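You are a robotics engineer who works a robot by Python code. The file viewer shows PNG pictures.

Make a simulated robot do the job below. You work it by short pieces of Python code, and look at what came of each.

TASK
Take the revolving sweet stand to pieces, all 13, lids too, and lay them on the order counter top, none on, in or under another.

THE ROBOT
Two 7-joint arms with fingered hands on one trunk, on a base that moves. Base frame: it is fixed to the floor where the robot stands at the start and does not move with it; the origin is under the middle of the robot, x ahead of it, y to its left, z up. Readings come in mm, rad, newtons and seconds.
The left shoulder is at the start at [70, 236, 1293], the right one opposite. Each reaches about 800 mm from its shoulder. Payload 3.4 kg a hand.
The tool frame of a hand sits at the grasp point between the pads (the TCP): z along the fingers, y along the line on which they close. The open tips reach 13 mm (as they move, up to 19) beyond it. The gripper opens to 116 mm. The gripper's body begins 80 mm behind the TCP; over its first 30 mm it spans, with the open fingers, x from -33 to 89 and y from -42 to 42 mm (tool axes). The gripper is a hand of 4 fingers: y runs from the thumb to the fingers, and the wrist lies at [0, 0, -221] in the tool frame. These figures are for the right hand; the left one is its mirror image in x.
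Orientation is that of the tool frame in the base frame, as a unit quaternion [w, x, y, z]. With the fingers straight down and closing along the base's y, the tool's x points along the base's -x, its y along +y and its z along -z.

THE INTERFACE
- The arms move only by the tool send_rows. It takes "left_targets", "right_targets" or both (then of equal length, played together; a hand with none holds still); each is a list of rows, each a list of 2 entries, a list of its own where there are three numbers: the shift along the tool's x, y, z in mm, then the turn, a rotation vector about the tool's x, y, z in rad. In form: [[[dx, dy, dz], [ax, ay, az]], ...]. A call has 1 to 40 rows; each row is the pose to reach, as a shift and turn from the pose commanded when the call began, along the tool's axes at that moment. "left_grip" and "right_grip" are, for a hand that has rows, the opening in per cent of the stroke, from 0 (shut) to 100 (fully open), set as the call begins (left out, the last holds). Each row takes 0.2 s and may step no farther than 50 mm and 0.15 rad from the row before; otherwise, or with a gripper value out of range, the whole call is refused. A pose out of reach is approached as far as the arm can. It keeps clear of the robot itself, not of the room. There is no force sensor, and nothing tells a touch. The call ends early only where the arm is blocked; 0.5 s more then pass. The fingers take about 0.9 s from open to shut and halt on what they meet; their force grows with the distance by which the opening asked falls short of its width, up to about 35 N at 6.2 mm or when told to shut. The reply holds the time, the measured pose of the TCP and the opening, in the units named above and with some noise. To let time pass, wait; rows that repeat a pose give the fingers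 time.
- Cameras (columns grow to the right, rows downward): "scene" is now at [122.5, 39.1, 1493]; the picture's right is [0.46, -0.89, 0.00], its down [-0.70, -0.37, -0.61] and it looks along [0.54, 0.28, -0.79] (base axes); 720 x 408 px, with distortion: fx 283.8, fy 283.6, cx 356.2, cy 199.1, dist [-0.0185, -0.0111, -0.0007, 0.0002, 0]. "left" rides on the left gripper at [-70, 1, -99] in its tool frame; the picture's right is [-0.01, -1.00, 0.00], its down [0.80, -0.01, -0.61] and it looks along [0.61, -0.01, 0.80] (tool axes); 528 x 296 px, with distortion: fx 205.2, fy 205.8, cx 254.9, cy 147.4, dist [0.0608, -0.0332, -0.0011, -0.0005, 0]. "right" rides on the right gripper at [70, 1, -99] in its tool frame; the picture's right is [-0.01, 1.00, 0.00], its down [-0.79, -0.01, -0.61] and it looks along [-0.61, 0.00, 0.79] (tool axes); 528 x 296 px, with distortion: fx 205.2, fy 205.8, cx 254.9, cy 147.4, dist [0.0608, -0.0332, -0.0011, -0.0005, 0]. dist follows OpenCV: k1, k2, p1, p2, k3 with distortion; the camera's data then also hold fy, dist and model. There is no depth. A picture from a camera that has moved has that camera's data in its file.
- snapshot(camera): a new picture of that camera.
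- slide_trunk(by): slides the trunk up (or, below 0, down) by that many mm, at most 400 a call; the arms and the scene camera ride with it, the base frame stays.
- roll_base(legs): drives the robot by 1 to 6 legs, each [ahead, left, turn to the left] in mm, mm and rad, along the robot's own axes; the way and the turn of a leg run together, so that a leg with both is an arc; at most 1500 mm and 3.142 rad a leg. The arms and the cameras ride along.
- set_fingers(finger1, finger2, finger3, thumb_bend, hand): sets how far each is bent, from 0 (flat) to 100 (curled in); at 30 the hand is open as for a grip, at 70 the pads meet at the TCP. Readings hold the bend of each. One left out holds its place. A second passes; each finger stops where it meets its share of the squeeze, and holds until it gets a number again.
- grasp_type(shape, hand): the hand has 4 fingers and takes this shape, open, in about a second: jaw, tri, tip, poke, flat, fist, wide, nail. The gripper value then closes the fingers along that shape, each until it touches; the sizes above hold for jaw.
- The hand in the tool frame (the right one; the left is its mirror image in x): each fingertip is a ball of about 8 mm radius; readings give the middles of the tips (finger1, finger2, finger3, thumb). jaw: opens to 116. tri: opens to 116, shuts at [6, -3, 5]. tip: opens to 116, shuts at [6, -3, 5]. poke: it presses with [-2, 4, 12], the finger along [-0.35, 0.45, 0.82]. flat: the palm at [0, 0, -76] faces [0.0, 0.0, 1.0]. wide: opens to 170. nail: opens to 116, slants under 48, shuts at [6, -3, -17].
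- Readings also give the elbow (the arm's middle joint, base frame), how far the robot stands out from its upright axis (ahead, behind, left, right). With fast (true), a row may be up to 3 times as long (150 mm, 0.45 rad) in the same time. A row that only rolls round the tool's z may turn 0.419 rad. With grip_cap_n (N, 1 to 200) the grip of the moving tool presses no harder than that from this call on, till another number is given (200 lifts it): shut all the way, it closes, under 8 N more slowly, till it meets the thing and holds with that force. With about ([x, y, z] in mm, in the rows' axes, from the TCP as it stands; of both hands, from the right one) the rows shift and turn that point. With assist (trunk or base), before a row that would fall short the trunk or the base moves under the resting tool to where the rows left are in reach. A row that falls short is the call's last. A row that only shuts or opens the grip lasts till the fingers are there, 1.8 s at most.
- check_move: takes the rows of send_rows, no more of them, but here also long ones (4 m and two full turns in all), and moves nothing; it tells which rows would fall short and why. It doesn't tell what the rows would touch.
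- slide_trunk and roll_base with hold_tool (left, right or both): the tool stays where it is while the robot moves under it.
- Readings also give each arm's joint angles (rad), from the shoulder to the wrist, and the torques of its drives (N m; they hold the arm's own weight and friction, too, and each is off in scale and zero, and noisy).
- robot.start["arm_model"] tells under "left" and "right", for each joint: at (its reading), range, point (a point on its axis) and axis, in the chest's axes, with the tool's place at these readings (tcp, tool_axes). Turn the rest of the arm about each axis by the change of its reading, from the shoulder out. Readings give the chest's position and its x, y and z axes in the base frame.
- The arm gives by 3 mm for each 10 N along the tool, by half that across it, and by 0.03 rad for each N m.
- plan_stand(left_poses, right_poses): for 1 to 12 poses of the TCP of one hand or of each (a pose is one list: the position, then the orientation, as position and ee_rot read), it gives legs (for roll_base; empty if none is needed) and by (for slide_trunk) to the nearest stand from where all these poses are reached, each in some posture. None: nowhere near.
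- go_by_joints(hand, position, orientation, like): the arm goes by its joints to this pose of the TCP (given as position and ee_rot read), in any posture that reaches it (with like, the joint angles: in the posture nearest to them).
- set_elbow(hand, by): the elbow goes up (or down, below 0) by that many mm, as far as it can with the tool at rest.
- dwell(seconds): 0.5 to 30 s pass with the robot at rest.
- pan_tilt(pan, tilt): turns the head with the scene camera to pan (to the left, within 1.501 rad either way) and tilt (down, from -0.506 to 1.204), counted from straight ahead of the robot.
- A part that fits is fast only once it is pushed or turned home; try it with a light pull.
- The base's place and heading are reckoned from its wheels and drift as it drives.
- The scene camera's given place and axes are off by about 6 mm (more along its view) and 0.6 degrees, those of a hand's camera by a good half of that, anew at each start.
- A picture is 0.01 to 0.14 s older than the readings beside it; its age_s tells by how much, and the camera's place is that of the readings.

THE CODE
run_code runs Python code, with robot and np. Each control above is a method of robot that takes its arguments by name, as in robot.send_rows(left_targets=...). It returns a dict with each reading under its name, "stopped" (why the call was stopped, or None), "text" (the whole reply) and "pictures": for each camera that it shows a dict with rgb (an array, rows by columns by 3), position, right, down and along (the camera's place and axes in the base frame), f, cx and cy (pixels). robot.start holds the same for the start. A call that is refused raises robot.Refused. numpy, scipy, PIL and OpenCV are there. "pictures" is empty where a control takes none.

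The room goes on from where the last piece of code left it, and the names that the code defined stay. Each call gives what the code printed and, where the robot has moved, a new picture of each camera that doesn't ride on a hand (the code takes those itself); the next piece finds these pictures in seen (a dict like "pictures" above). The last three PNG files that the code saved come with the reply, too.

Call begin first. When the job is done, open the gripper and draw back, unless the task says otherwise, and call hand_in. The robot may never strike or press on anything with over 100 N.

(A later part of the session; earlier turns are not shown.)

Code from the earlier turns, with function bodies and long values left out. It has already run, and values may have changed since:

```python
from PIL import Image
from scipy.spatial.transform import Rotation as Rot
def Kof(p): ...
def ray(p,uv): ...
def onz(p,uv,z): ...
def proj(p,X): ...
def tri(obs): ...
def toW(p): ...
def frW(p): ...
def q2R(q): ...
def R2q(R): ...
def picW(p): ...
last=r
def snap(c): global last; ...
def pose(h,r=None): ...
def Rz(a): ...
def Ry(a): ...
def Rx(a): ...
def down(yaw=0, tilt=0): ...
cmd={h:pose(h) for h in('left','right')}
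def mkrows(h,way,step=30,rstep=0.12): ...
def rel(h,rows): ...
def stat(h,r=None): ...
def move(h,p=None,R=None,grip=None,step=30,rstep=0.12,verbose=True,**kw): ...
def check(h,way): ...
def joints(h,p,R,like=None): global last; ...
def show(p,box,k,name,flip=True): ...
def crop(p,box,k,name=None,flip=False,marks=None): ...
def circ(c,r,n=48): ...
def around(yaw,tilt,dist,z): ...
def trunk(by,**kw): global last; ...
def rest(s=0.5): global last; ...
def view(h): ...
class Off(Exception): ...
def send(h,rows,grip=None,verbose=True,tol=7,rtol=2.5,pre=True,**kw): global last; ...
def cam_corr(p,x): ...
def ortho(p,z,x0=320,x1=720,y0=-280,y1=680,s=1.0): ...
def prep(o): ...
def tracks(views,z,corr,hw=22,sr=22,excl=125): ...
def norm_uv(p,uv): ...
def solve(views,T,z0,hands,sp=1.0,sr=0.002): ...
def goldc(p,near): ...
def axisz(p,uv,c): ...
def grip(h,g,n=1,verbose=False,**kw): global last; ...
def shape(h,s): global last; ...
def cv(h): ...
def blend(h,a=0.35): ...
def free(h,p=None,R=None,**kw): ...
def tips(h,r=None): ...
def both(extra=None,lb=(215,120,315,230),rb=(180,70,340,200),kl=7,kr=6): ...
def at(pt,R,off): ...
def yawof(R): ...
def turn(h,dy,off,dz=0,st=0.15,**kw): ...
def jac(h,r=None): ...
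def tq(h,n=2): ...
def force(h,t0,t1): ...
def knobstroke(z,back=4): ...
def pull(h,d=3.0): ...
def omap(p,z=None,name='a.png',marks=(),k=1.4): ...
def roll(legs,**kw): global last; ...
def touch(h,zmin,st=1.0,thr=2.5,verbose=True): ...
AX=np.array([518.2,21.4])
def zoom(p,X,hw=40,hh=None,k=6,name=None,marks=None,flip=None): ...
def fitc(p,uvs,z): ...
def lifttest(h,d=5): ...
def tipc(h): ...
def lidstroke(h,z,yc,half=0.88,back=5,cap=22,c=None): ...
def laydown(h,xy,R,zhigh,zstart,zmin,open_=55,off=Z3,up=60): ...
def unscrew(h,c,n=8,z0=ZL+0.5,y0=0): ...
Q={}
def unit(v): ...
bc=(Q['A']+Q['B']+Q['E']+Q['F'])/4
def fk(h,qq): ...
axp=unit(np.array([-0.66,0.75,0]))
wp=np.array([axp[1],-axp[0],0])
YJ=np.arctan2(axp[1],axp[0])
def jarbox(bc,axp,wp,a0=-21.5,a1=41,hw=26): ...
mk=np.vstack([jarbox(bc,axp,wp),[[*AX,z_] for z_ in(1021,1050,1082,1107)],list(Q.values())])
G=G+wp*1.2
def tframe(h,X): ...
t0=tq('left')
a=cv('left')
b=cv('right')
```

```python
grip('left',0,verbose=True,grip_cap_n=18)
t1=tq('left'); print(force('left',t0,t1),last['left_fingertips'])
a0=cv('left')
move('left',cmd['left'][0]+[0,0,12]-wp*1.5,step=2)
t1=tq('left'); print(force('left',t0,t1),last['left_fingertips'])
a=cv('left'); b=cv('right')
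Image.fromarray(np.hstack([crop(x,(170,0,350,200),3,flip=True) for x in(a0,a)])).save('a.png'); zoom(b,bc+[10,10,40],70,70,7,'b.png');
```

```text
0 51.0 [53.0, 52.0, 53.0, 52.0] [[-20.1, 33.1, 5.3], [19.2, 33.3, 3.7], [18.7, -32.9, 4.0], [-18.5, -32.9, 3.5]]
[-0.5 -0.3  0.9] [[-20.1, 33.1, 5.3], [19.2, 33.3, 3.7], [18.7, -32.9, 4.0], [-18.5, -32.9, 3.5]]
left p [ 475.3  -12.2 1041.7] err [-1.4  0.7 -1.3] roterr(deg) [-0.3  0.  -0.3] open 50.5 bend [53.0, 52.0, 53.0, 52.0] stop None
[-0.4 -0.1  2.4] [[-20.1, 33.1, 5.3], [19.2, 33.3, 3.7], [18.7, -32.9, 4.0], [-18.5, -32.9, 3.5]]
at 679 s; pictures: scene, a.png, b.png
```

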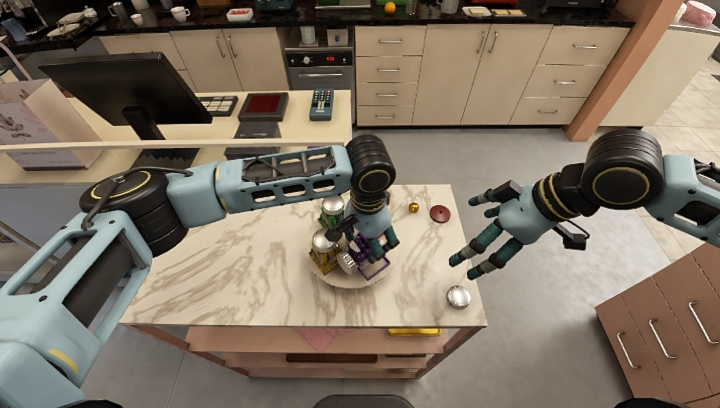

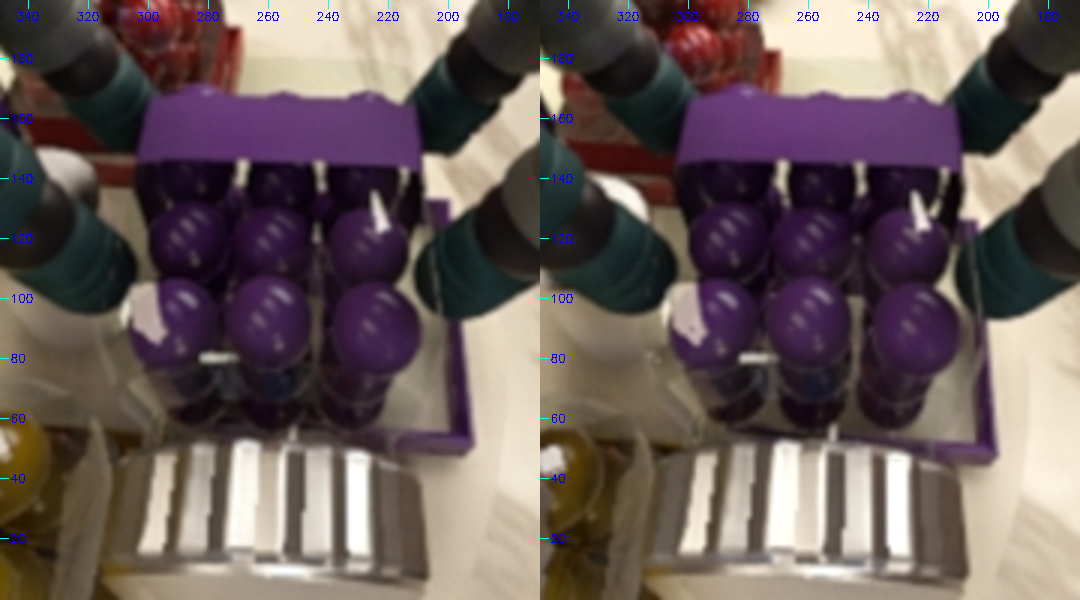

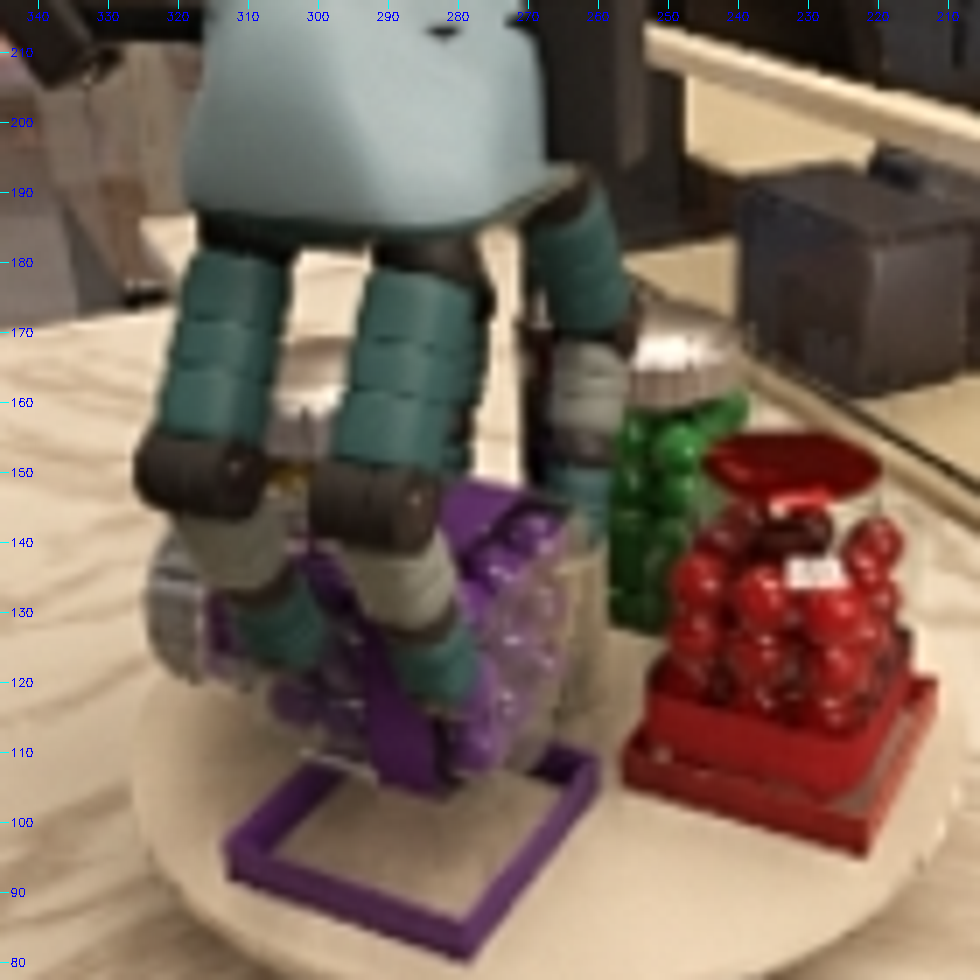

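```python
move('left',cmd['left'][0]+[0,0,40]-wp*14,step=6)
move('left',cmd['left'][0]+[0,0,50]-wp*20,step=10)
print(last['left_fingertips'],last['left_joint angles'])
way=[([440,0,1150],down(YJ,0.25)),([430,120,1150],down(3.2,0.3)),([420,200,1130],down(4.2,0.5)),([420,210,1100],down(5.0,0.9)),([415,215,1060],down(5.2,1.57)),([415,215,1010],down(5.2,1.57))]
c_=robot.check_move(left_targets=rel('left',way)); print(c_['text'])
a=cv('left'); crop(a,(170,0,350,200),3,'a.png',flip=True);
```

```text
left p [ 467.  -21. 1081.] err [ 0.7  1.2 -2. ] roterr(deg) [-0.2  0.1 -0.3] open 50.5 bend [53.0, 52.0, 53.0, 52.0] stop None
left p [ 451.8  -34.7 1130.9] err [ 0.6  0.6 -2.1] roterr(deg) [-0.3  0.  -0.3] open 50.5 bend [53.0, 52.0, 53.0, 52.0] stop None
[[-20.1, 33.1, 5.3], [19.2, 33.3, 3.7], [18.7, -32.9, 4.0], [-18.5, -32.9, 3.5]] [1.389, 0.211, -1.405, 1.707, 1.408, -1.714, -0.953]
left hand would fall short: row 5, 6 (row 5: joint 5 at its end (1 is at the shoulder); short by 24.0 mm and 0.524 rad; another posture of the arm reaches the last pose; with assist the robot looks for a place from which the rows are in reach)
left fingertips at the last pose, as now bent (base frame): [[400.0, 546.0, 1027.0], [399.0, 547.0, 989.0], [346.0, 508.0, 989.0], [345.0, 509.0, 1027.0]]
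at 683 s; pictures: scene, a.png
```

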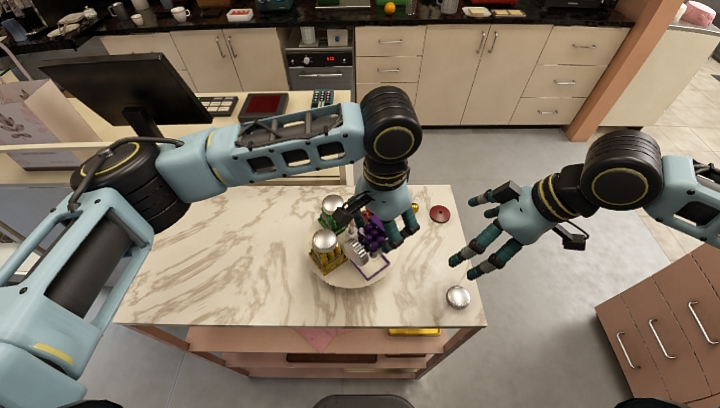

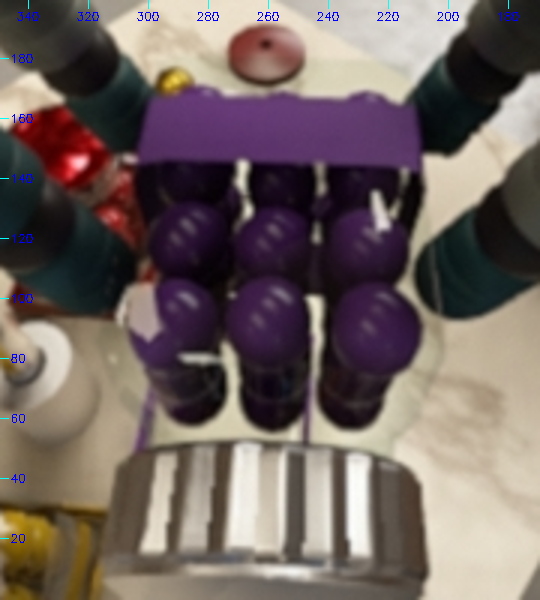

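```python
def tryway(h,way):
    t=robot.check_move(**{h+'_targets':rel(h,[(np.array(p,float),R) for p,R in way])})['text']; return t.split('\n')[0][:230]
for yf in(0.3,0.0,-0.3,-0.6):
    way=[([440,0,1150],down(YJ,0.25)),([440,130,1150],down(1.6,0.4)),([440,200,1130],down(1.0,0.7)),([440,200,1100],down(yf+0.3,1.1)),([440,200,1060],down(yf,1.57)),([440,200,1010],down(yf,1.57))]
    print(yf,tryway('left',way))
for yf in(6.5,6.28,6.0,5.7):
    way=[([440,0,1150],down(YJ,0.25)),([440,130,1150],down(3.2,0.2)),([440,200,1130],down(4.4,0.2)),([440,200,1130],down(5.6,0.3)),([440,200,1100],down(yf,0.8)),([440,200,1060],down(yf,1.57)),([440,200,1010],down(yf,1.57))]
    print(yf,tryway('left',way))
```

```text
0.3 left hand would fall short: row 5, 6 (row 5: joint 3, 6 at its end (1 is at the shoulder); short by 28.0 mm and 0.419 rad; another posture of the arm reaches the last pose; with assist the robot looks for a place from which the ro
0.0 left hand would fall short: row 4, 5 (row 4: joint 4 at its end (1 is at the shoulder); short by 9.0 mm and 0.262 rad; another posture of the arm reaches the last pose; with assist the robot looks for a place from which the rows a
-0.3 left hand would fall short: row 4, 5, 6 (row 4: joint 4 at its end (1 is at the shoulder); short by 17.0 mm and 0.681 rad; another posture of the arm reaches the last pose; with assist the robot looks for a place from which the ro
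-0.6 left hand would fall short: row 4, 5, 6 (row 4: joint 4 at its end (1 is at the shoulder); short by 20.0 mm and 0.995 rad; another posture of the arm reaches the last pose; with assist the robot looks for a place from which the ro
6.5 left hand would fall short: row 4, 5, 6, 7 (row 4: joint 3, 7 at its end (1 is at the shoulder); short by 2.0 mm and 1.03 rad; another posture of the arm reaches the last pose; with assist the robot looks for a place from which th
6.28 left hand would fall short: row 4, 5, 6, 7 (row 4: joint 3, 7 at its end (1 is at the shoulder); short by 2.0 mm and 1.03 rad; another posture of the arm reaches the last pose; with assist the robot looks for a place from which th
6.0 left hand would fall short: row 4, 5, 6, 7 (row 4: joint 3, 7 at its end (1 is at the shoulder); short by 2.0 mm and 1.03 rad; another posture of the arm reaches the last pose; with assist the robot looks for a place from which th
5.7 left hand would fall short: row 4, 5, 6, 7 (row 4: joint 3, 7 at its end (1 is at the shoulder); short by 2.0 mm and 1.03 rad; another posture of the arm reaches the last pose; with assist the robot looks for a place from which th
at 683 s; pictures: scene
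```

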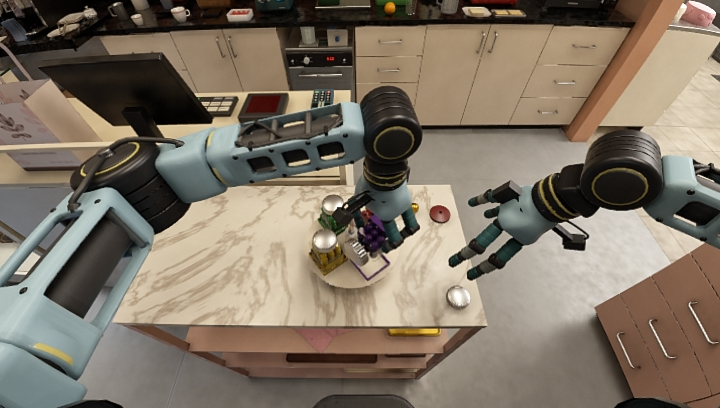

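```python
way=[([440,0,1150],down(YJ,0.3)),([425,130,1150],down(3.2,0.35)),([420,240,1130],down(4.1,0.55)),([420,270,1060],down(4.75,0.8))]
print(tryway('left',way))
send('left',mkrows('left',way,step=20,rstep=0.08)); blend('left')
rest(); print(last['left_joint angles'],last['left_fingertips'])
a=cv('left'); crop(a,(150,0,370,200),4,'a.png',flip=True);
```

```text
every row is in reach
left p [ 419.2  269.  1058.9] err [-0.8 -1.  -1.1] roterr(deg) [ 0.   0.  -0.1] open 50.2 bend [53.0, 53.0, 53.0, 52.0] stop None
[1.049, 1.566, -1.511, 1.927, 2.304, -0.967, -0.038] [[-20.1, 33.1, 5.3], [19.2, 33.3, 3.7], [18.7, -32.9, 4.0], [-18.5, -32.9, 3.5]]
at 692 s; pictures: scene, a.png
```

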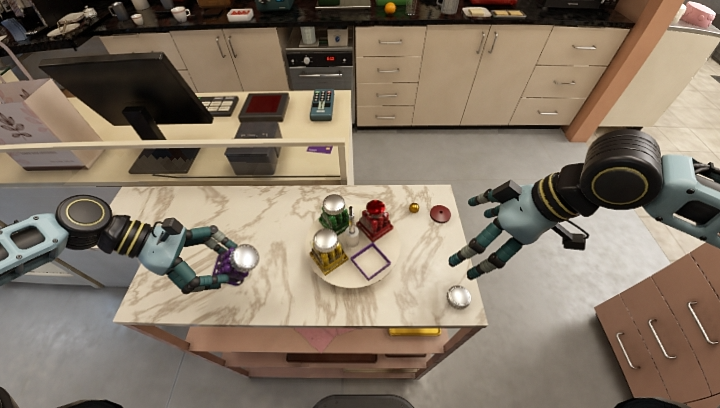

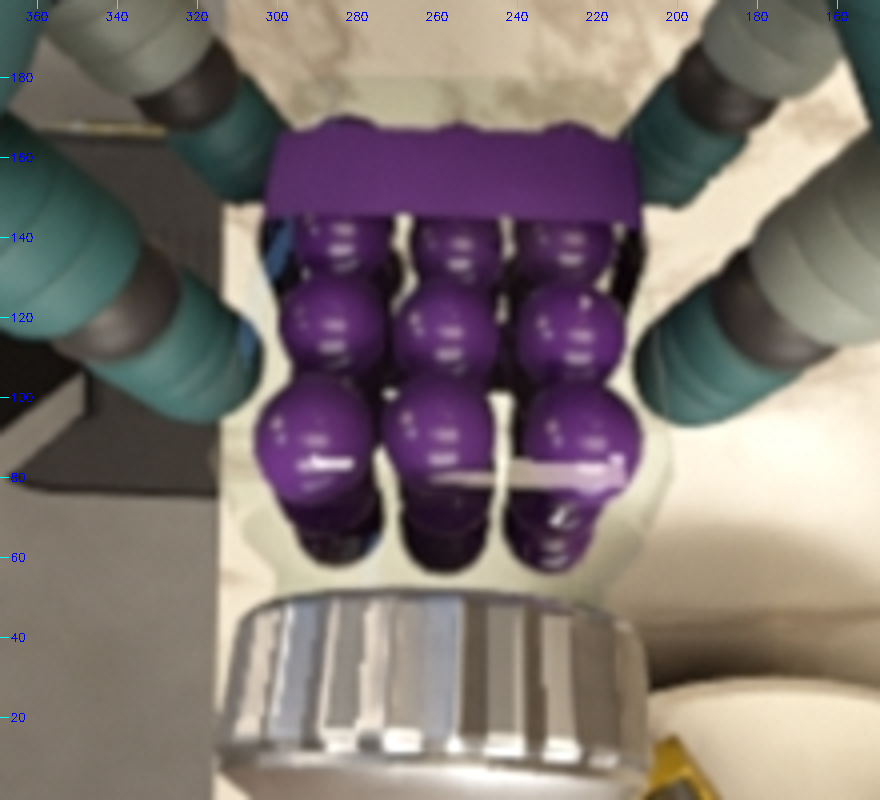

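```python
pl,Rl=pose('left')
def ontool(p,uv,zt,pl,Rl):
    o,d=ray(p,uv); o=Rl.T@(o-pl); d=Rl.T@d; return o+d*(zt-o[2])/d[2]
for uv in[(256,51.5),(258,10.5)]: print(ontool(a,uv,-8.2,pl,Rl))
for uv in[(312,25),(206.5,25)]: print(ontool(a,uv,9,pl,Rl))
for uv in[(303,145),(209,144),(299,167),(210,164)]: print('band',ontool(a,uv,-9.3,pl,Rl))
def coax(ax_off,roll=0,yz=(0,16.5)):
    pl,Rl=LP
    Rr=np.stack([-Rl[:,2],Rl[:,1],Rl[:,0]],1)@Rz(roll)
    return pl+Rl@np.array([ax_off,yz[0],yz[1]]),Rr
LP=(0.5*(pl+cmd['left'][0]),cmd['left'][1])
print(coax(-63),last['right_joint angles'])
p1,R1=coax(-140)
way=[([420,-120,1220],down(0.5,0)),([420,50,1230],down(-0.8,-0.3)),(p1,R1),coax(-63),coax(-63,1.4),coax(-63,0),coax(-63,-1.4)]
print(tryway('right',way))
```

```text
[-49.4   0.8  -8.2]
[-63.    0.3  -8.2]
[-56.6 -24.4   9. ]
[-56.1  23.    9. ]
band [ -3.3 -25.3  -9.3]
band [-3.5 25.6 -9.3]
band [ 12.8 -25.4  -9.3]
band [10.9 26.8 -9.3]
(array([ 421.6,  213.8, 1092.9]), array([[-0. ,  1. , -0. ],
       [ 0.7,  0. ,  0.7],
       [ 0.7, -0. , -0.7]])) [1.265, 1.442, -1.323, 2.382, 1.583, -1.115, -1.749]
every row is in reach
at 692 s; pictures: scene
```

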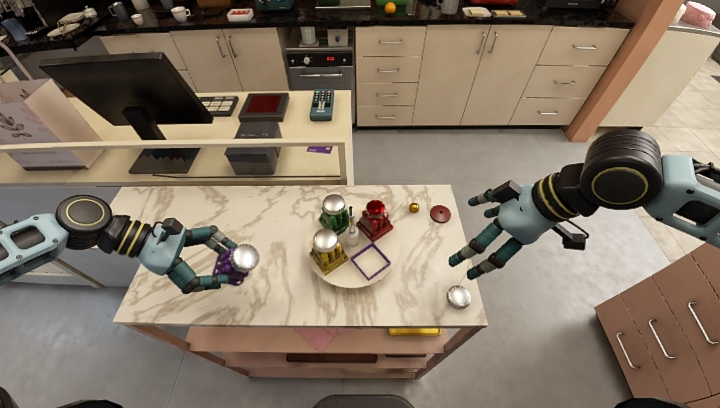

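```python
send('right',mkrows('right',way[:3]),grip=62); blend('right')
free('right',*coax(-110)); rest()
b=cv('right'); pl,Rl=LP
def ring(ax_off,r=24.7,n=24):
    a_=np.linspace(0,2*np.pi,n,endpoint=False); pl,Rl=LP
    return pl+np.stack([np.full(n,ax_off),r*np.cos(a_),16.5+r*np.sin(a_)],1)@Rl.T
crop(b,(170,10,350,190),5,'a.png',flip=True,marks=ring(-63));
```

```text
right p [ 424.2  161.8 1145.4] err [ 0.7  1.6 -2.7] roterr(deg) [-0.1 -0.1 -0. ] open 72.1 bend [45.0, 45.0, 45.0, 45.0] stop None
right p [ 423.2  182.6 1127.3] err [0.4 1.5 0.7] roterr(deg) [-0.1 -0.1 -0. ] open 72.1 bend [45.0, 45.0, 45.0, 45.0] stop None
at 701 s; pictures: scene, a.png
```

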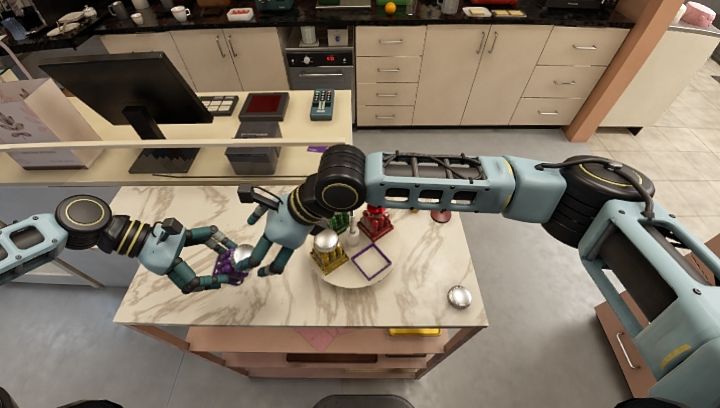

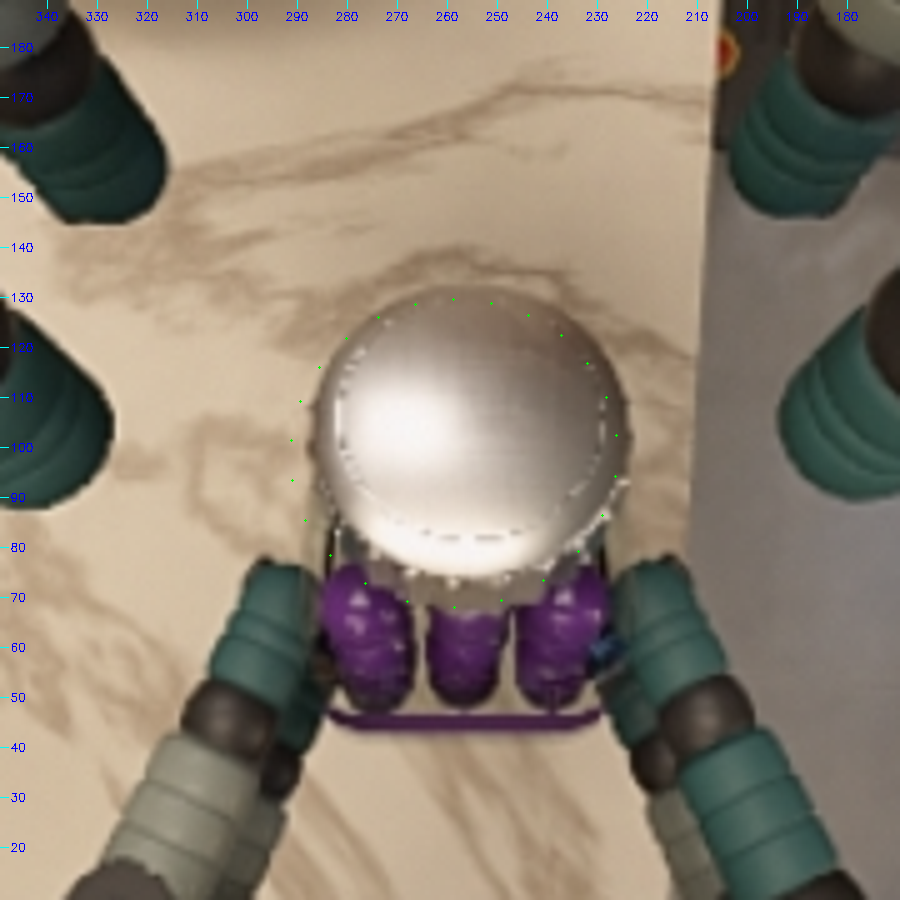

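```python
def fitc_tool(h,p,uvs,zt):
    # uses the camera's fixed place on the tool
    pr,Rr=pose(h); P=np.array([ontool(p,uv,zt,pr,Rr)[:2] for uv in uvs])
    s=np.linalg.lstsq(np.c_[2*P,np.ones(len(P))],(P**2).sum(1),rcond=None)[0]
    return s[:2],np.sqrt(s[2]+s[:2]@s[:2])
zt=tframe('right',coax(-63)[0])[2]
o,r_=fitc_tool('right',b,[(255.5,132),(255.5,72.5),(287.3,102),(223.5,102)],zt); print(zt,o,r_)
Rr=cmd['right'][1]; PL=cmd['right'][0]+Rr@np.array([o[0],o[1],zt+2.5])
move('right',PL-Rr[:,2]*15,step=10); move('right',PL,step=5)
t0=tq('right'); tl0=tq('left')
b0=cv('right')
grip('right',0,verbose=True,grip_cap_n=18)
t1=tq('right'); print(force('right',t0,t1),tipc('right'),last['left_fingertips'])
b=cv('right'); a=cv('left')
crop(b,(170,30,350,200),4,'b.png',flip=True); crop(a,(150,0,370,200),4,'a.png',flip=True);
```

```text
46.73656447256265 [-4.  -3.1] 24.377941339696452
right p [ 418.9  202.2 1099.6] err [-0.1 -0.2  0.1] roterr(deg) [0. 0. 0.] open 72.1 bend [45.0, 45.0, 45.0, 45.0] stop None
right p [ 418.4  213.5 1089.1] err [-0.3  0.6  0.3] roterr(deg) [ 0.2 -0.   0.1] open 72.1 bend [45.0, 45.0, 45.0, 45.0] stop None
0 31.2 [59.0, 60.0, 61.0, 59.0] [[19.2, 22.4, 5.5], [-18.5, 23.6, 5.3], [-18.7, -21.5, 4.1], [18.9, -24.7, 4.5]]
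[-0.1  0.1  0.2] (array([ 0.6, -0.1,  0. ]), np.float64(29.90199609895309)) [[-18.6, 33.4, 4.6], [19.2, 33.3, 3.7], [18.7, -32.9, 4.0], [-18.5, -32.9, 3.5]]
at 709 s; pictures: scene, b.png, a.png
```

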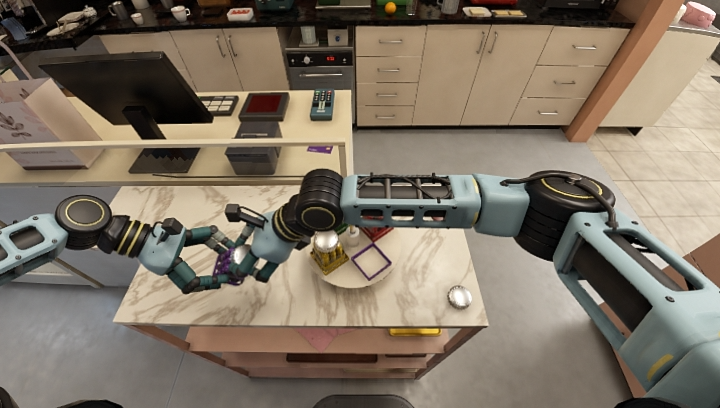

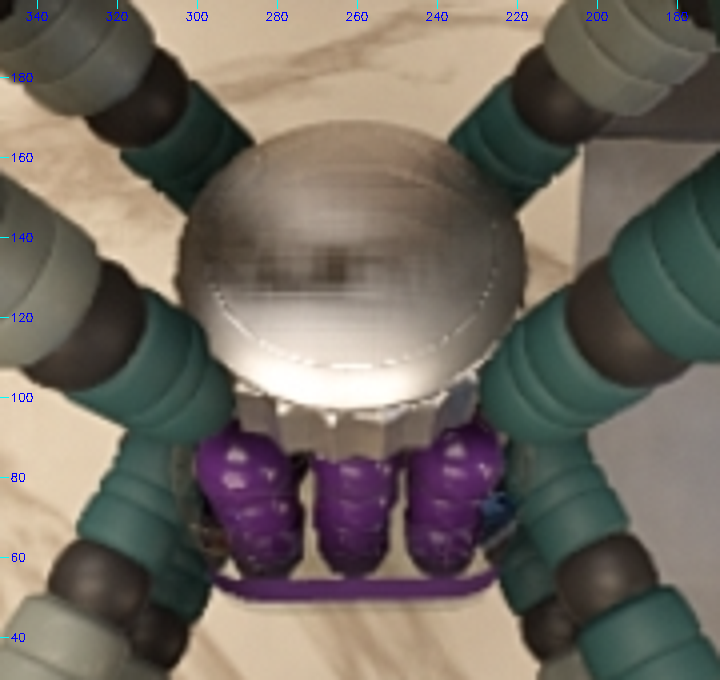

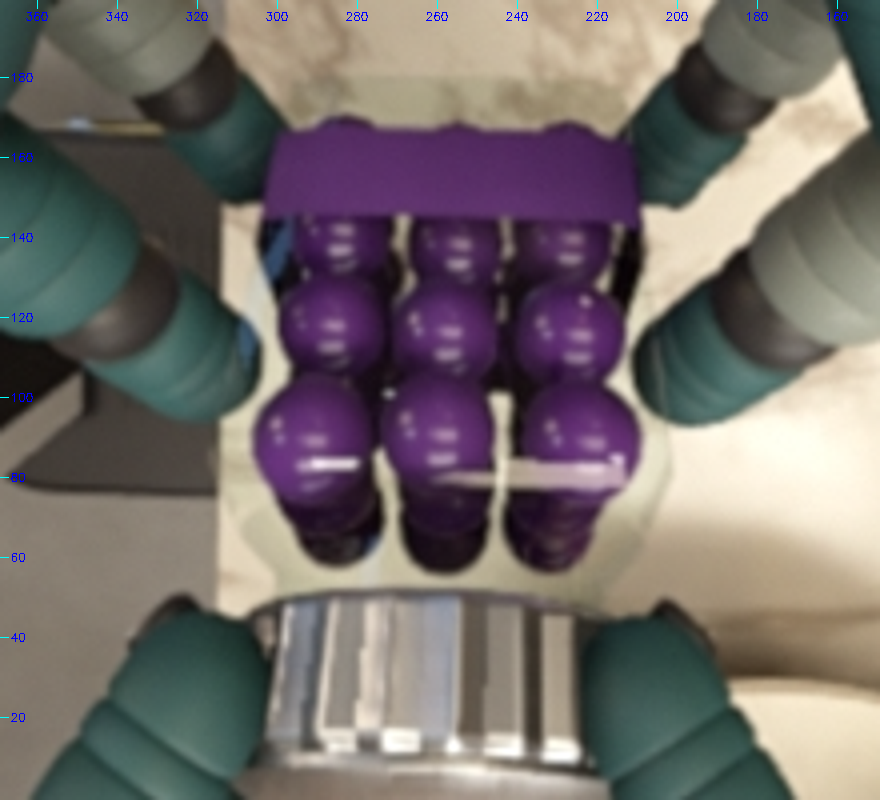

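```python
grip('left',0,grip_cap_n=25)
def axmove(h,d,roll=0,n=None,**kw):
    p0,R0=cmd[h]; n=n or int(max(1,np.ceil(abs(d)/1.5),np.ceil(abs(roll)/0.07)))
    return send(h,[(p0+R0[:,2]*d*i/n,R0@Rz(roll*i/n)) for i in range(1,n+1)],verbose=False,**kw)
t0=tq('right'); ims=[crop(cv('left'),(190,0,330,170),3,flip=True)]
for i in range(2):
    axmove('right',-2.5); t1=tq('right'); print(cmd['right'][1].T@force('right',t0,t1),t1[6]-t0[6])
    ims.append(crop(cv('left'),(190,0,330,170),3,flip=True))
Image.fromarray(np.hstack(ims)).save('a.png')
```

```text
[ 0.1 -0.4  0.7] 0.034999999999999976
[-0.1  0.1  0.8] 0.020000000000000018
at 715 s; pictures: scene, a.png
```

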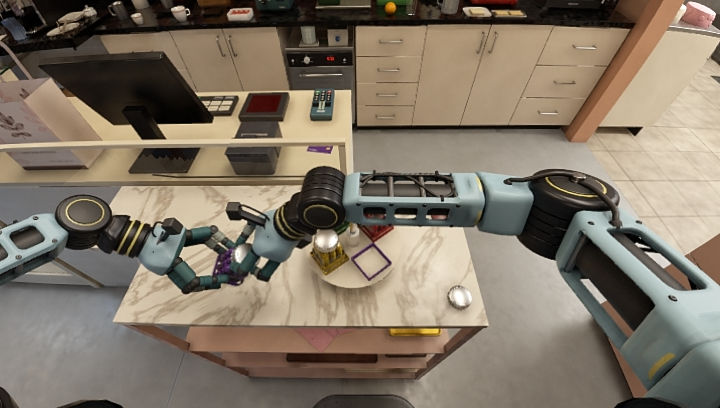

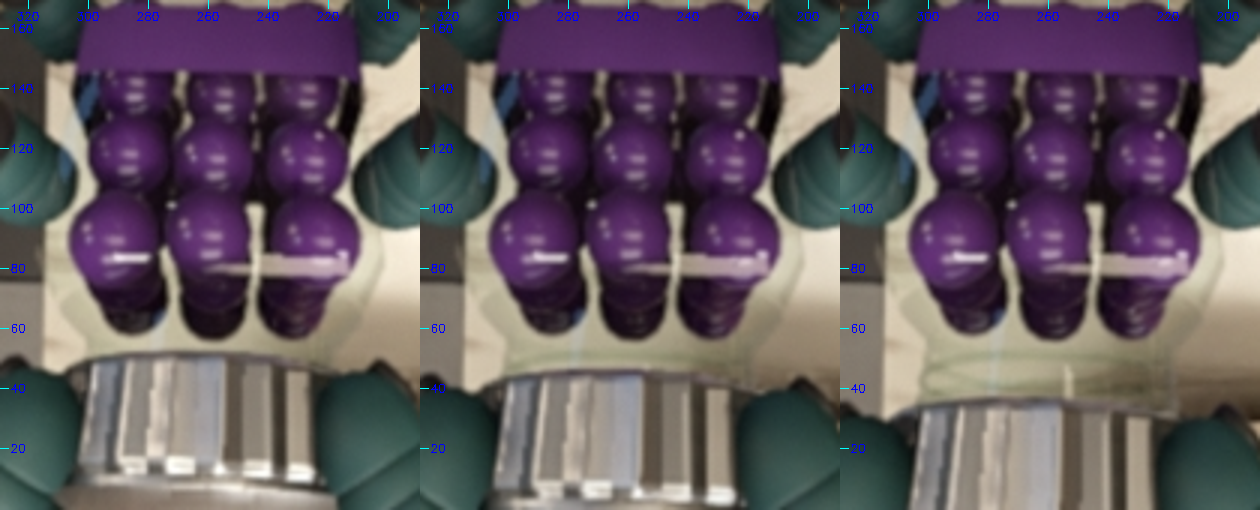

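```python
axmove('right',-12); rest(); a=cv('left'); crop(a,(170,0,350,180),4,'a.png',flip=True)
move('right',cmd['right'][0]-cmd['right'][1][:,2]*70,step=12)
send('right',mkrows('right',[([410,50,1210],down(-0.8,-0.3)),([400,-100,1180],down(0.6,0)),([398,-135,1120],down(1.57))],step=25,rstep=0.1)); blend('right')
print(last['right_fingertips'])
laydown('right',[398,-135],down(1.57),1080,939,929)
```

```text
right p [ 419.3  151.  1153.1] err [-1.6 -1.3  1.9] roterr(deg) [ 0.3 -0.1 -0. ] open 31.7 bend [60.0, 60.0, 62.0, 59.0] stop None
right p [ 396.8 -135.5 1119.7] err [-1.2 -0.5 -0.3] roterr(deg) [-0.  -0.2  0.1] open 31.5 bend [60.0, 60.0, 62.0, 59.0] stop None
[[19.4, 23.2, 4.3], [-19.7, 22.1, 4.3], [-18.6, -19.8, 4.5], [18.7, -24.5, 5.0]]
[(938.0, 937.0, -0.6), (937.0, 935.9, -0.3), (936.0, 935.5, 0.2), (935.0, 935.8, 0.5), (934.0, 935.1, -0.5), (933.0, 934.7, -3.3)]
right p [ 396.8 -133.8  993.7] err [-0.9  1.4 -2.4] roterr(deg) [ 0.1 -0.  -0.1] open 63.9 bend [48.0, 48.0, 48.0, 47.0] stop None
at 748 s; pictures: scene, a.png, b.png
```

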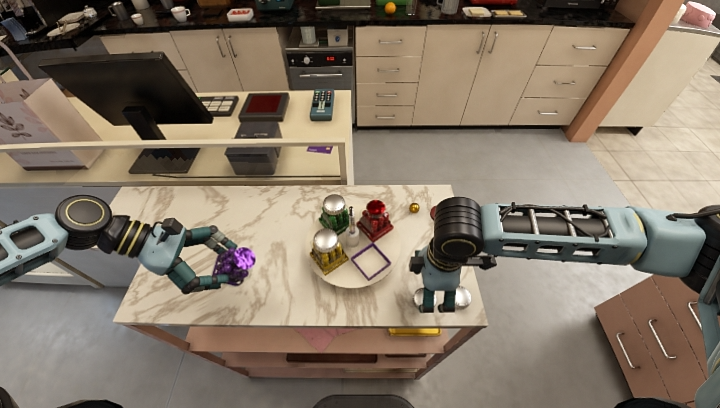

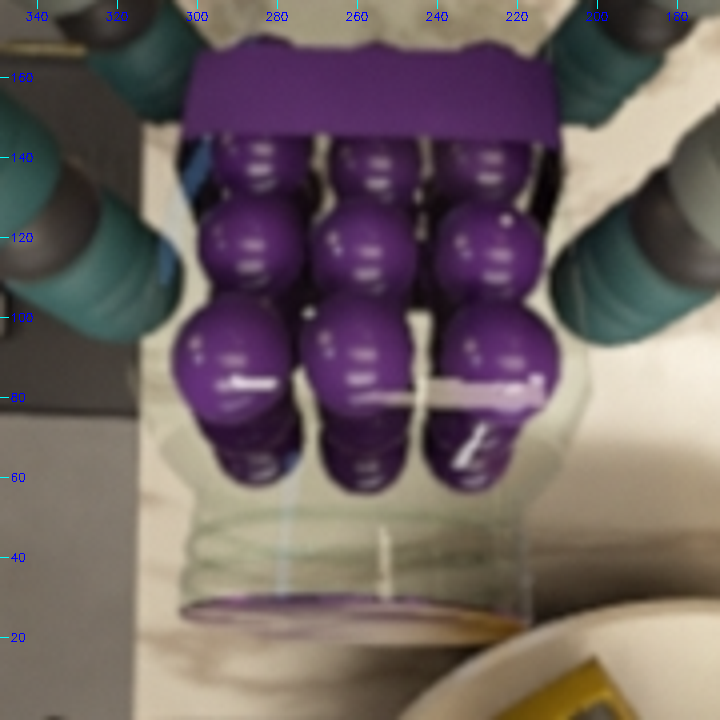

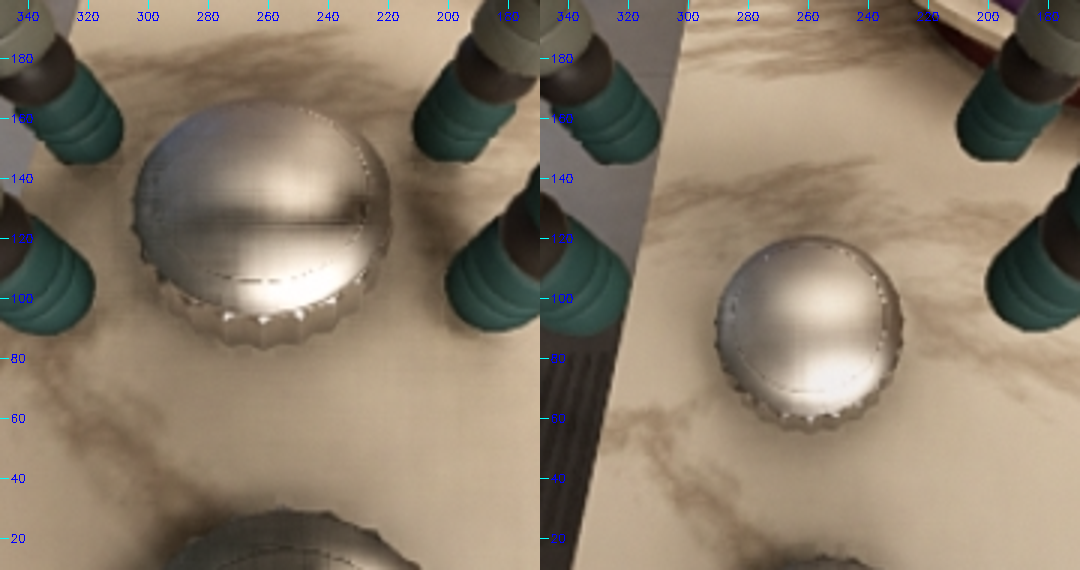

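```python
free('right',cmd['right'][0]+[0,0,170])
rest(); pl,Rl=pose('left'); print(pl,LP[0])
# jar axis as found by the right hand's own grip
def coax2(ax_off,roll):
    Rr=R1@Rz(roll); return PL+R1[:,2]*(ax_off+60.5),Rr
for roll_ in(1.57,-1.57):
    way=[([410,-50,1220],down(0.3,0)),([420,60,1230],Rot.from_rotvec([0,0,0]).as_matrix()@down(-0.8,-0.3)),coax2(-150,0),coax2(-140,roll_),coax2(-27,roll_)]
    print(roll_,tryway('right',way))
```

```text
right p [ 397.6 -134.  1165.2] err [ 0.2  0.7 -0. ] roterr(deg) [ 0.1 -0.  -0.1] open 64.1 bend [48.0, 48.0, 48.0, 47.0] stop None
[ 418.7  270.8 1056.5] [ 419.5  269.5 1059.2]
1.57 right hand would fall short: row 4, 5 (row 4: joint 7 at its end (1 is at the shoulder); short by 1.0 mm and 0.157 rad; another posture of the arm reaches the last pose; with assist the robot looks for a place from which the rows 
-1.57 every row is in reach
at 751 s; pictures: scene
```

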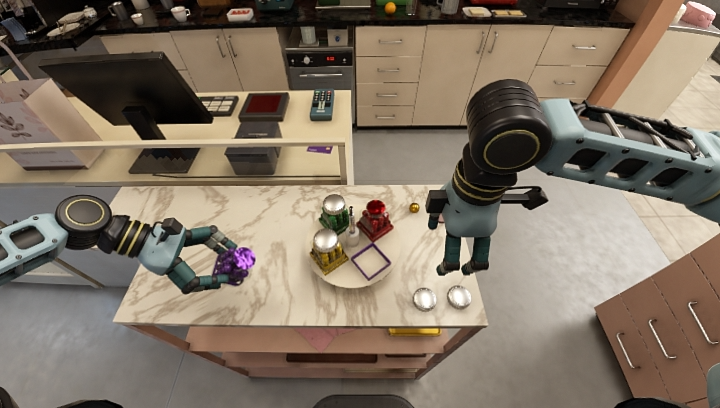

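```python
send('right',mkrows('right',way[:4]),grip=62); blend('right')
free('right',*coax2(-90,-1.57),step=12); rest()
b0=cv('right')
t0=tq('right')
for s_ in(-60,-42,-28):
    move('right',*coax2(s_,-1.57),step=5,verbose=False); F=force('right',t0,tq('right',1)); print(s_,F)
    if np.linalg.norm(F)>4: break
b=cv('right'); a=cv('left')
Image.fromarray(np.hstack([crop(x,(160,10,360,210),3,flip=True) for x in(b0,b)])).save('b.png'); crop(a,(150,0,370,200),4,'a.png',flip=True);
```

```text
right p [ 420.9  157.2 1146.2] err [ 0.1 -0.4  0.4] roterr(deg) [0.2 0.2 0.1] open 71.8 bend [45.0, 45.0, 46.0, 45.0] stop None
right p [ 420.2  191.9 1111.8] err [ 0.7 -0.5  1.9] roterr(deg) [-0.1  0.3 -0. ] open 71.8 bend [45.0, 45.0, 46.0, 45.0] stop None
-60 [-0.3 -0.3  0.5]
-42 [-0.4  0.4  0.1]
-28 [-1.   0.6 -0.1]
at 769 s; pictures: scene, b.png, a.png
```

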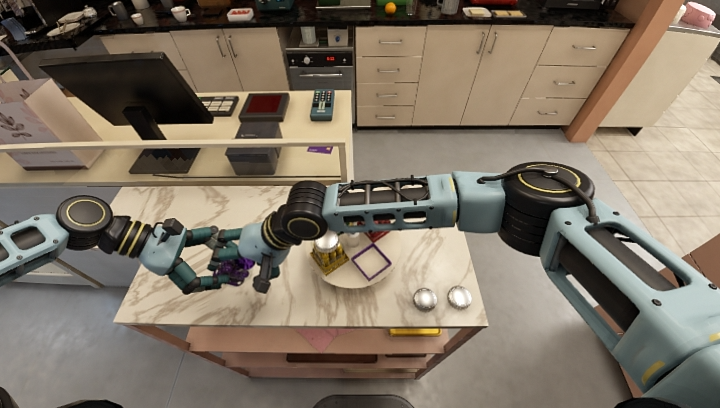

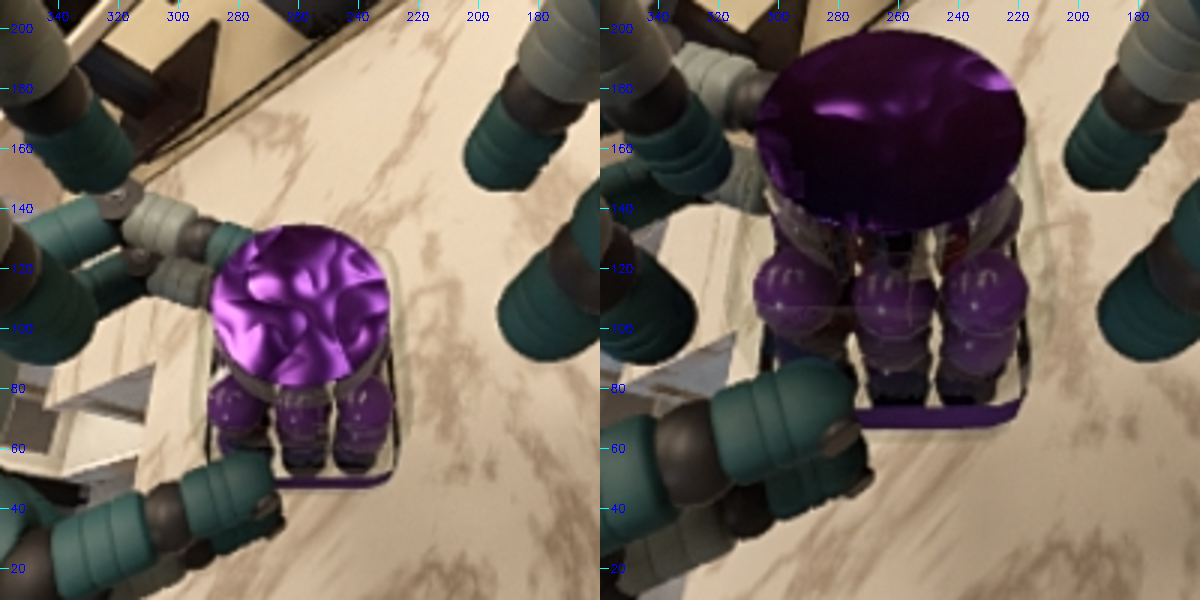

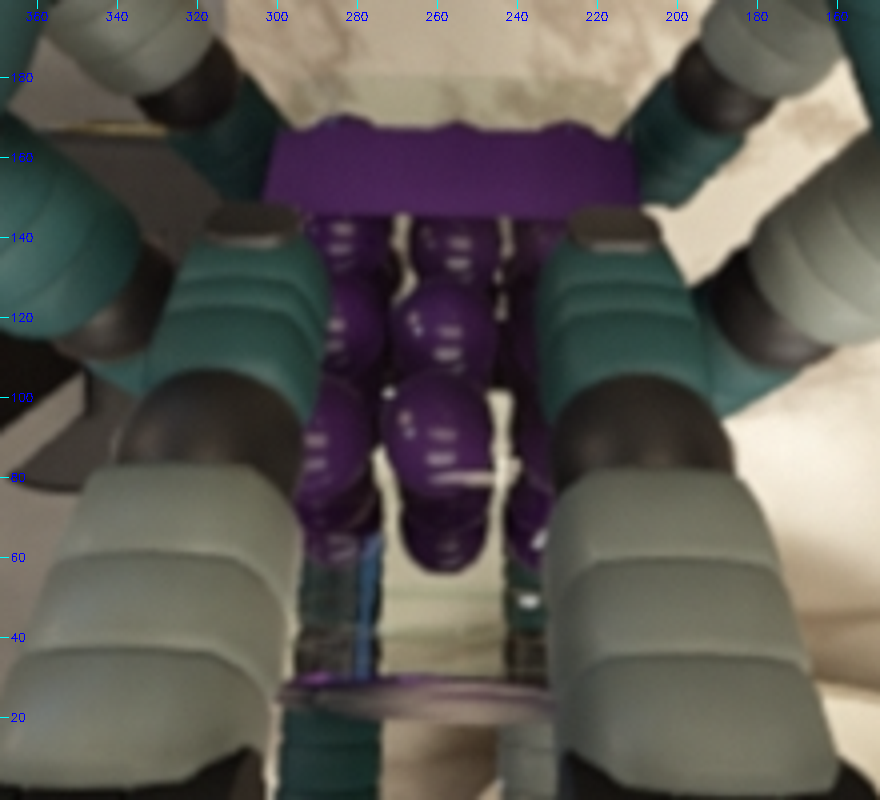

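```python
grip('right',0,verbose=True,grip_cap_n=18); rest(); print(last['right_fingertips'],force('right',t0,tq('right',1)))
hw=[abs(t[1]) for t in last['right_fingertips']]
assert 29<min(hw) and max(hw)<39
grip('left',75,verbose=True); rest(); print(last['right_fingertips'])
move('left',cmd['left'][0]-cmd['left'][1][:,2]*90,step=12)
rest(); b=cv('right'); a=cv('left'); print(last['right_fingertips'])
crop(b,(160,10,360,210),4,'b.png',flip=True); crop(a,(150,0,370,200),4,'a.png',flip=True);
```

```text
0 49.8 [52.0, 52.0, 53.0, 53.0] [[19.2, 34.2, 5.8], [-18.9, 34.2, 4.1], [-18.6, -31.3, 5.6], [18.7, -31.8, 4.2]]
[[19.2, 34.2, 5.8], [-18.9, 34.2, 4.1], [-18.6, -31.3, 5.6], [18.7, -31.8, 4.2]] [-0.6 -0.2  0.3]
75 86.1 [40.0, 40.0, 40.0, 41.0] [[-18.7, 50.8, 5.1], [19.2, 50.8, 5.4], [18.3, -52.1, 5.1], [-18.8, -51.8, 4.2]]
[[19.2, 34.2, 5.8], [-18.9, 34.2, 4.1], [-18.6, -31.3, 5.6], [18.7, -31.8, 4.2]]
left p [ 418.1  334.7 1120.6] err [ 0.8  0.5 -1.7] roterr(deg) [-0.2  0.  -0.1] open 86.5 bend [40.0, 40.0, 40.0, 41.0] stop None
[[19.2, 34.2, 5.8], [-18.9, 34.2, 4.1], [-18.6, -31.3, 5.6], [18.7, -31.8, 4.2]]
at 776 s; pictures: scene, b.png, a.png
```

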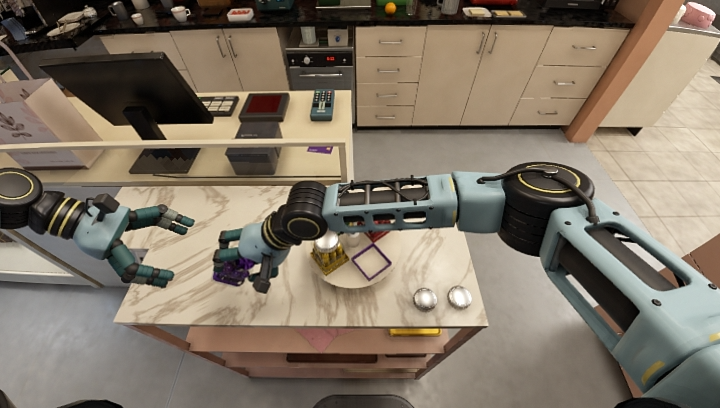

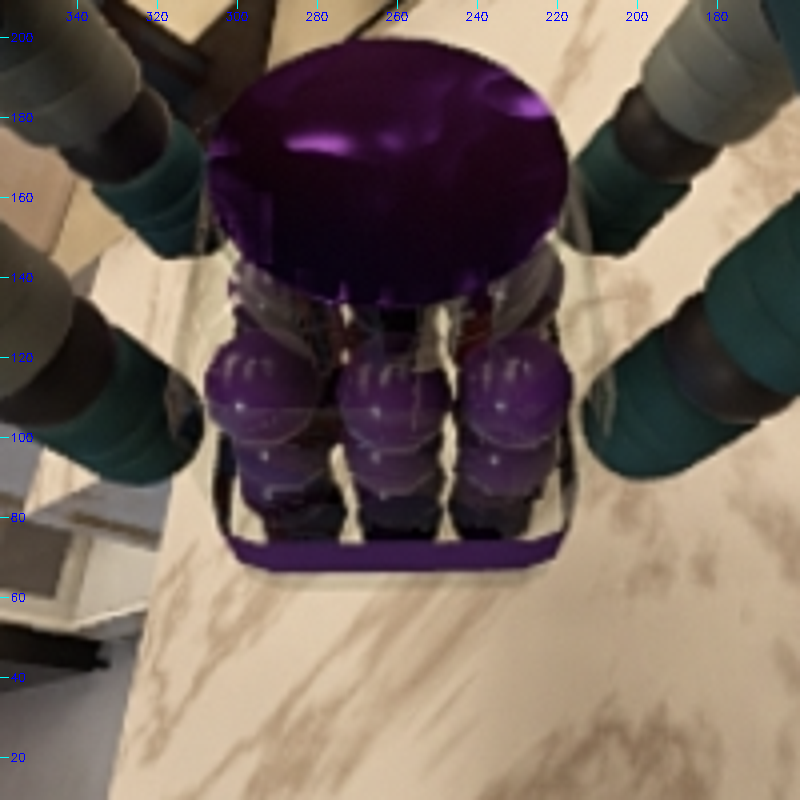

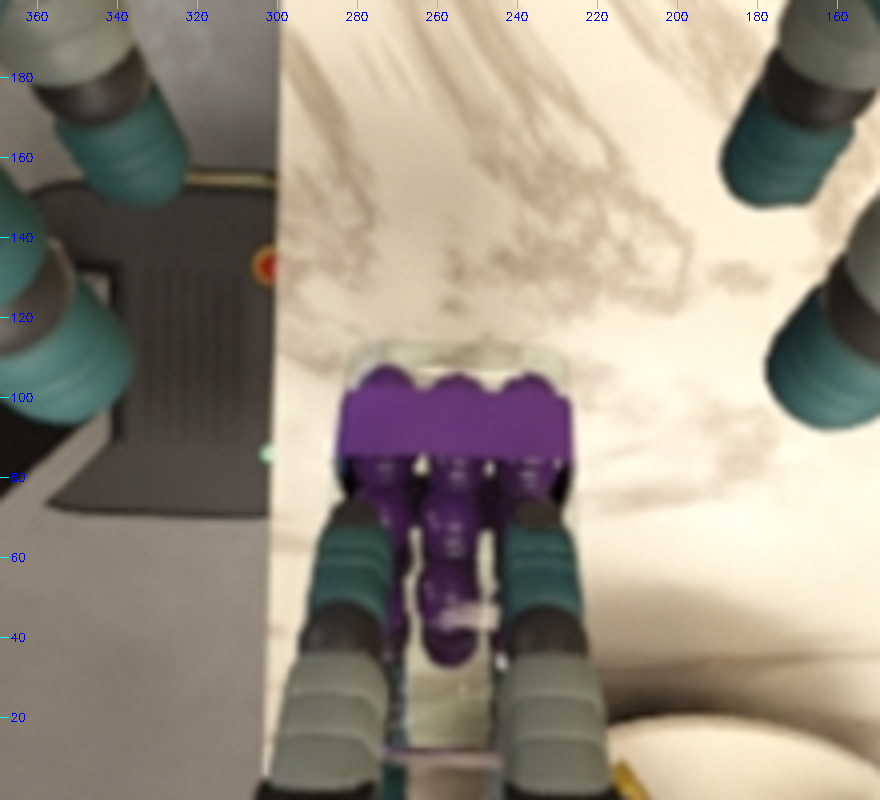

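```python
way=[([410,200,1130],Rot.from_rotvec([0.35,0,0]).as_matrix()@down(0)),([400,150,1190],down(0)),([400,-100,1190],down(0)),([555,-203,1150],down(0))]
print(cmd['right'][1].round(2).tolist(),way[0][1].round(2).tolist())
send('right',mkrows('right',way,step=22,rstep=0.08)); blend('right'); print(last['right_fingertips'])
laydown('right',[555,-203],down(0),1080,983,968,open_=64,up=70)
```

```text
[[-1.0, -0.03, -0.03], [-0.04, 0.72, 0.7], [0.0, 0.7, -0.72]] [[-1.0, 0.0, 0.0], [0.0, 0.94, 0.34], [0.0, 0.34, -0.94]]
right p [ 556.5 -203.  1149.3] err [ 1.5 -0.  -0.7] roterr(deg) [0.  0.  0.1] open 50.0 bend [52.0, 52.0, 53.0, 53.0] stop None
[[19.2, 34.2, 5.8], [-18.9, 34.2, 4.1], [-18.6, -31.3, 5.6], [18.7, -31.8, 4.2]]
[(982.3, 982.8, -0.5), (981.3, 980.6, -1.4), (980.3, 979.9, 0.0), (979.3, 980.0, -0.2), (978.3, 977.8, 0.6), (977.3, 978.4, -0.5), (976.3, 977.2, 0.4), (975.3, 975.9, -3.6)]
right p [ 552.9 -202.  1047.4] err [-2.2  0.8 -1. ] roterr(deg) [-0.  -0.1  0. ] open 75.5 bend [45.0, 45.0, 45.0, 43.0] stop None
at 805 s; pictures: scene, b.png
```

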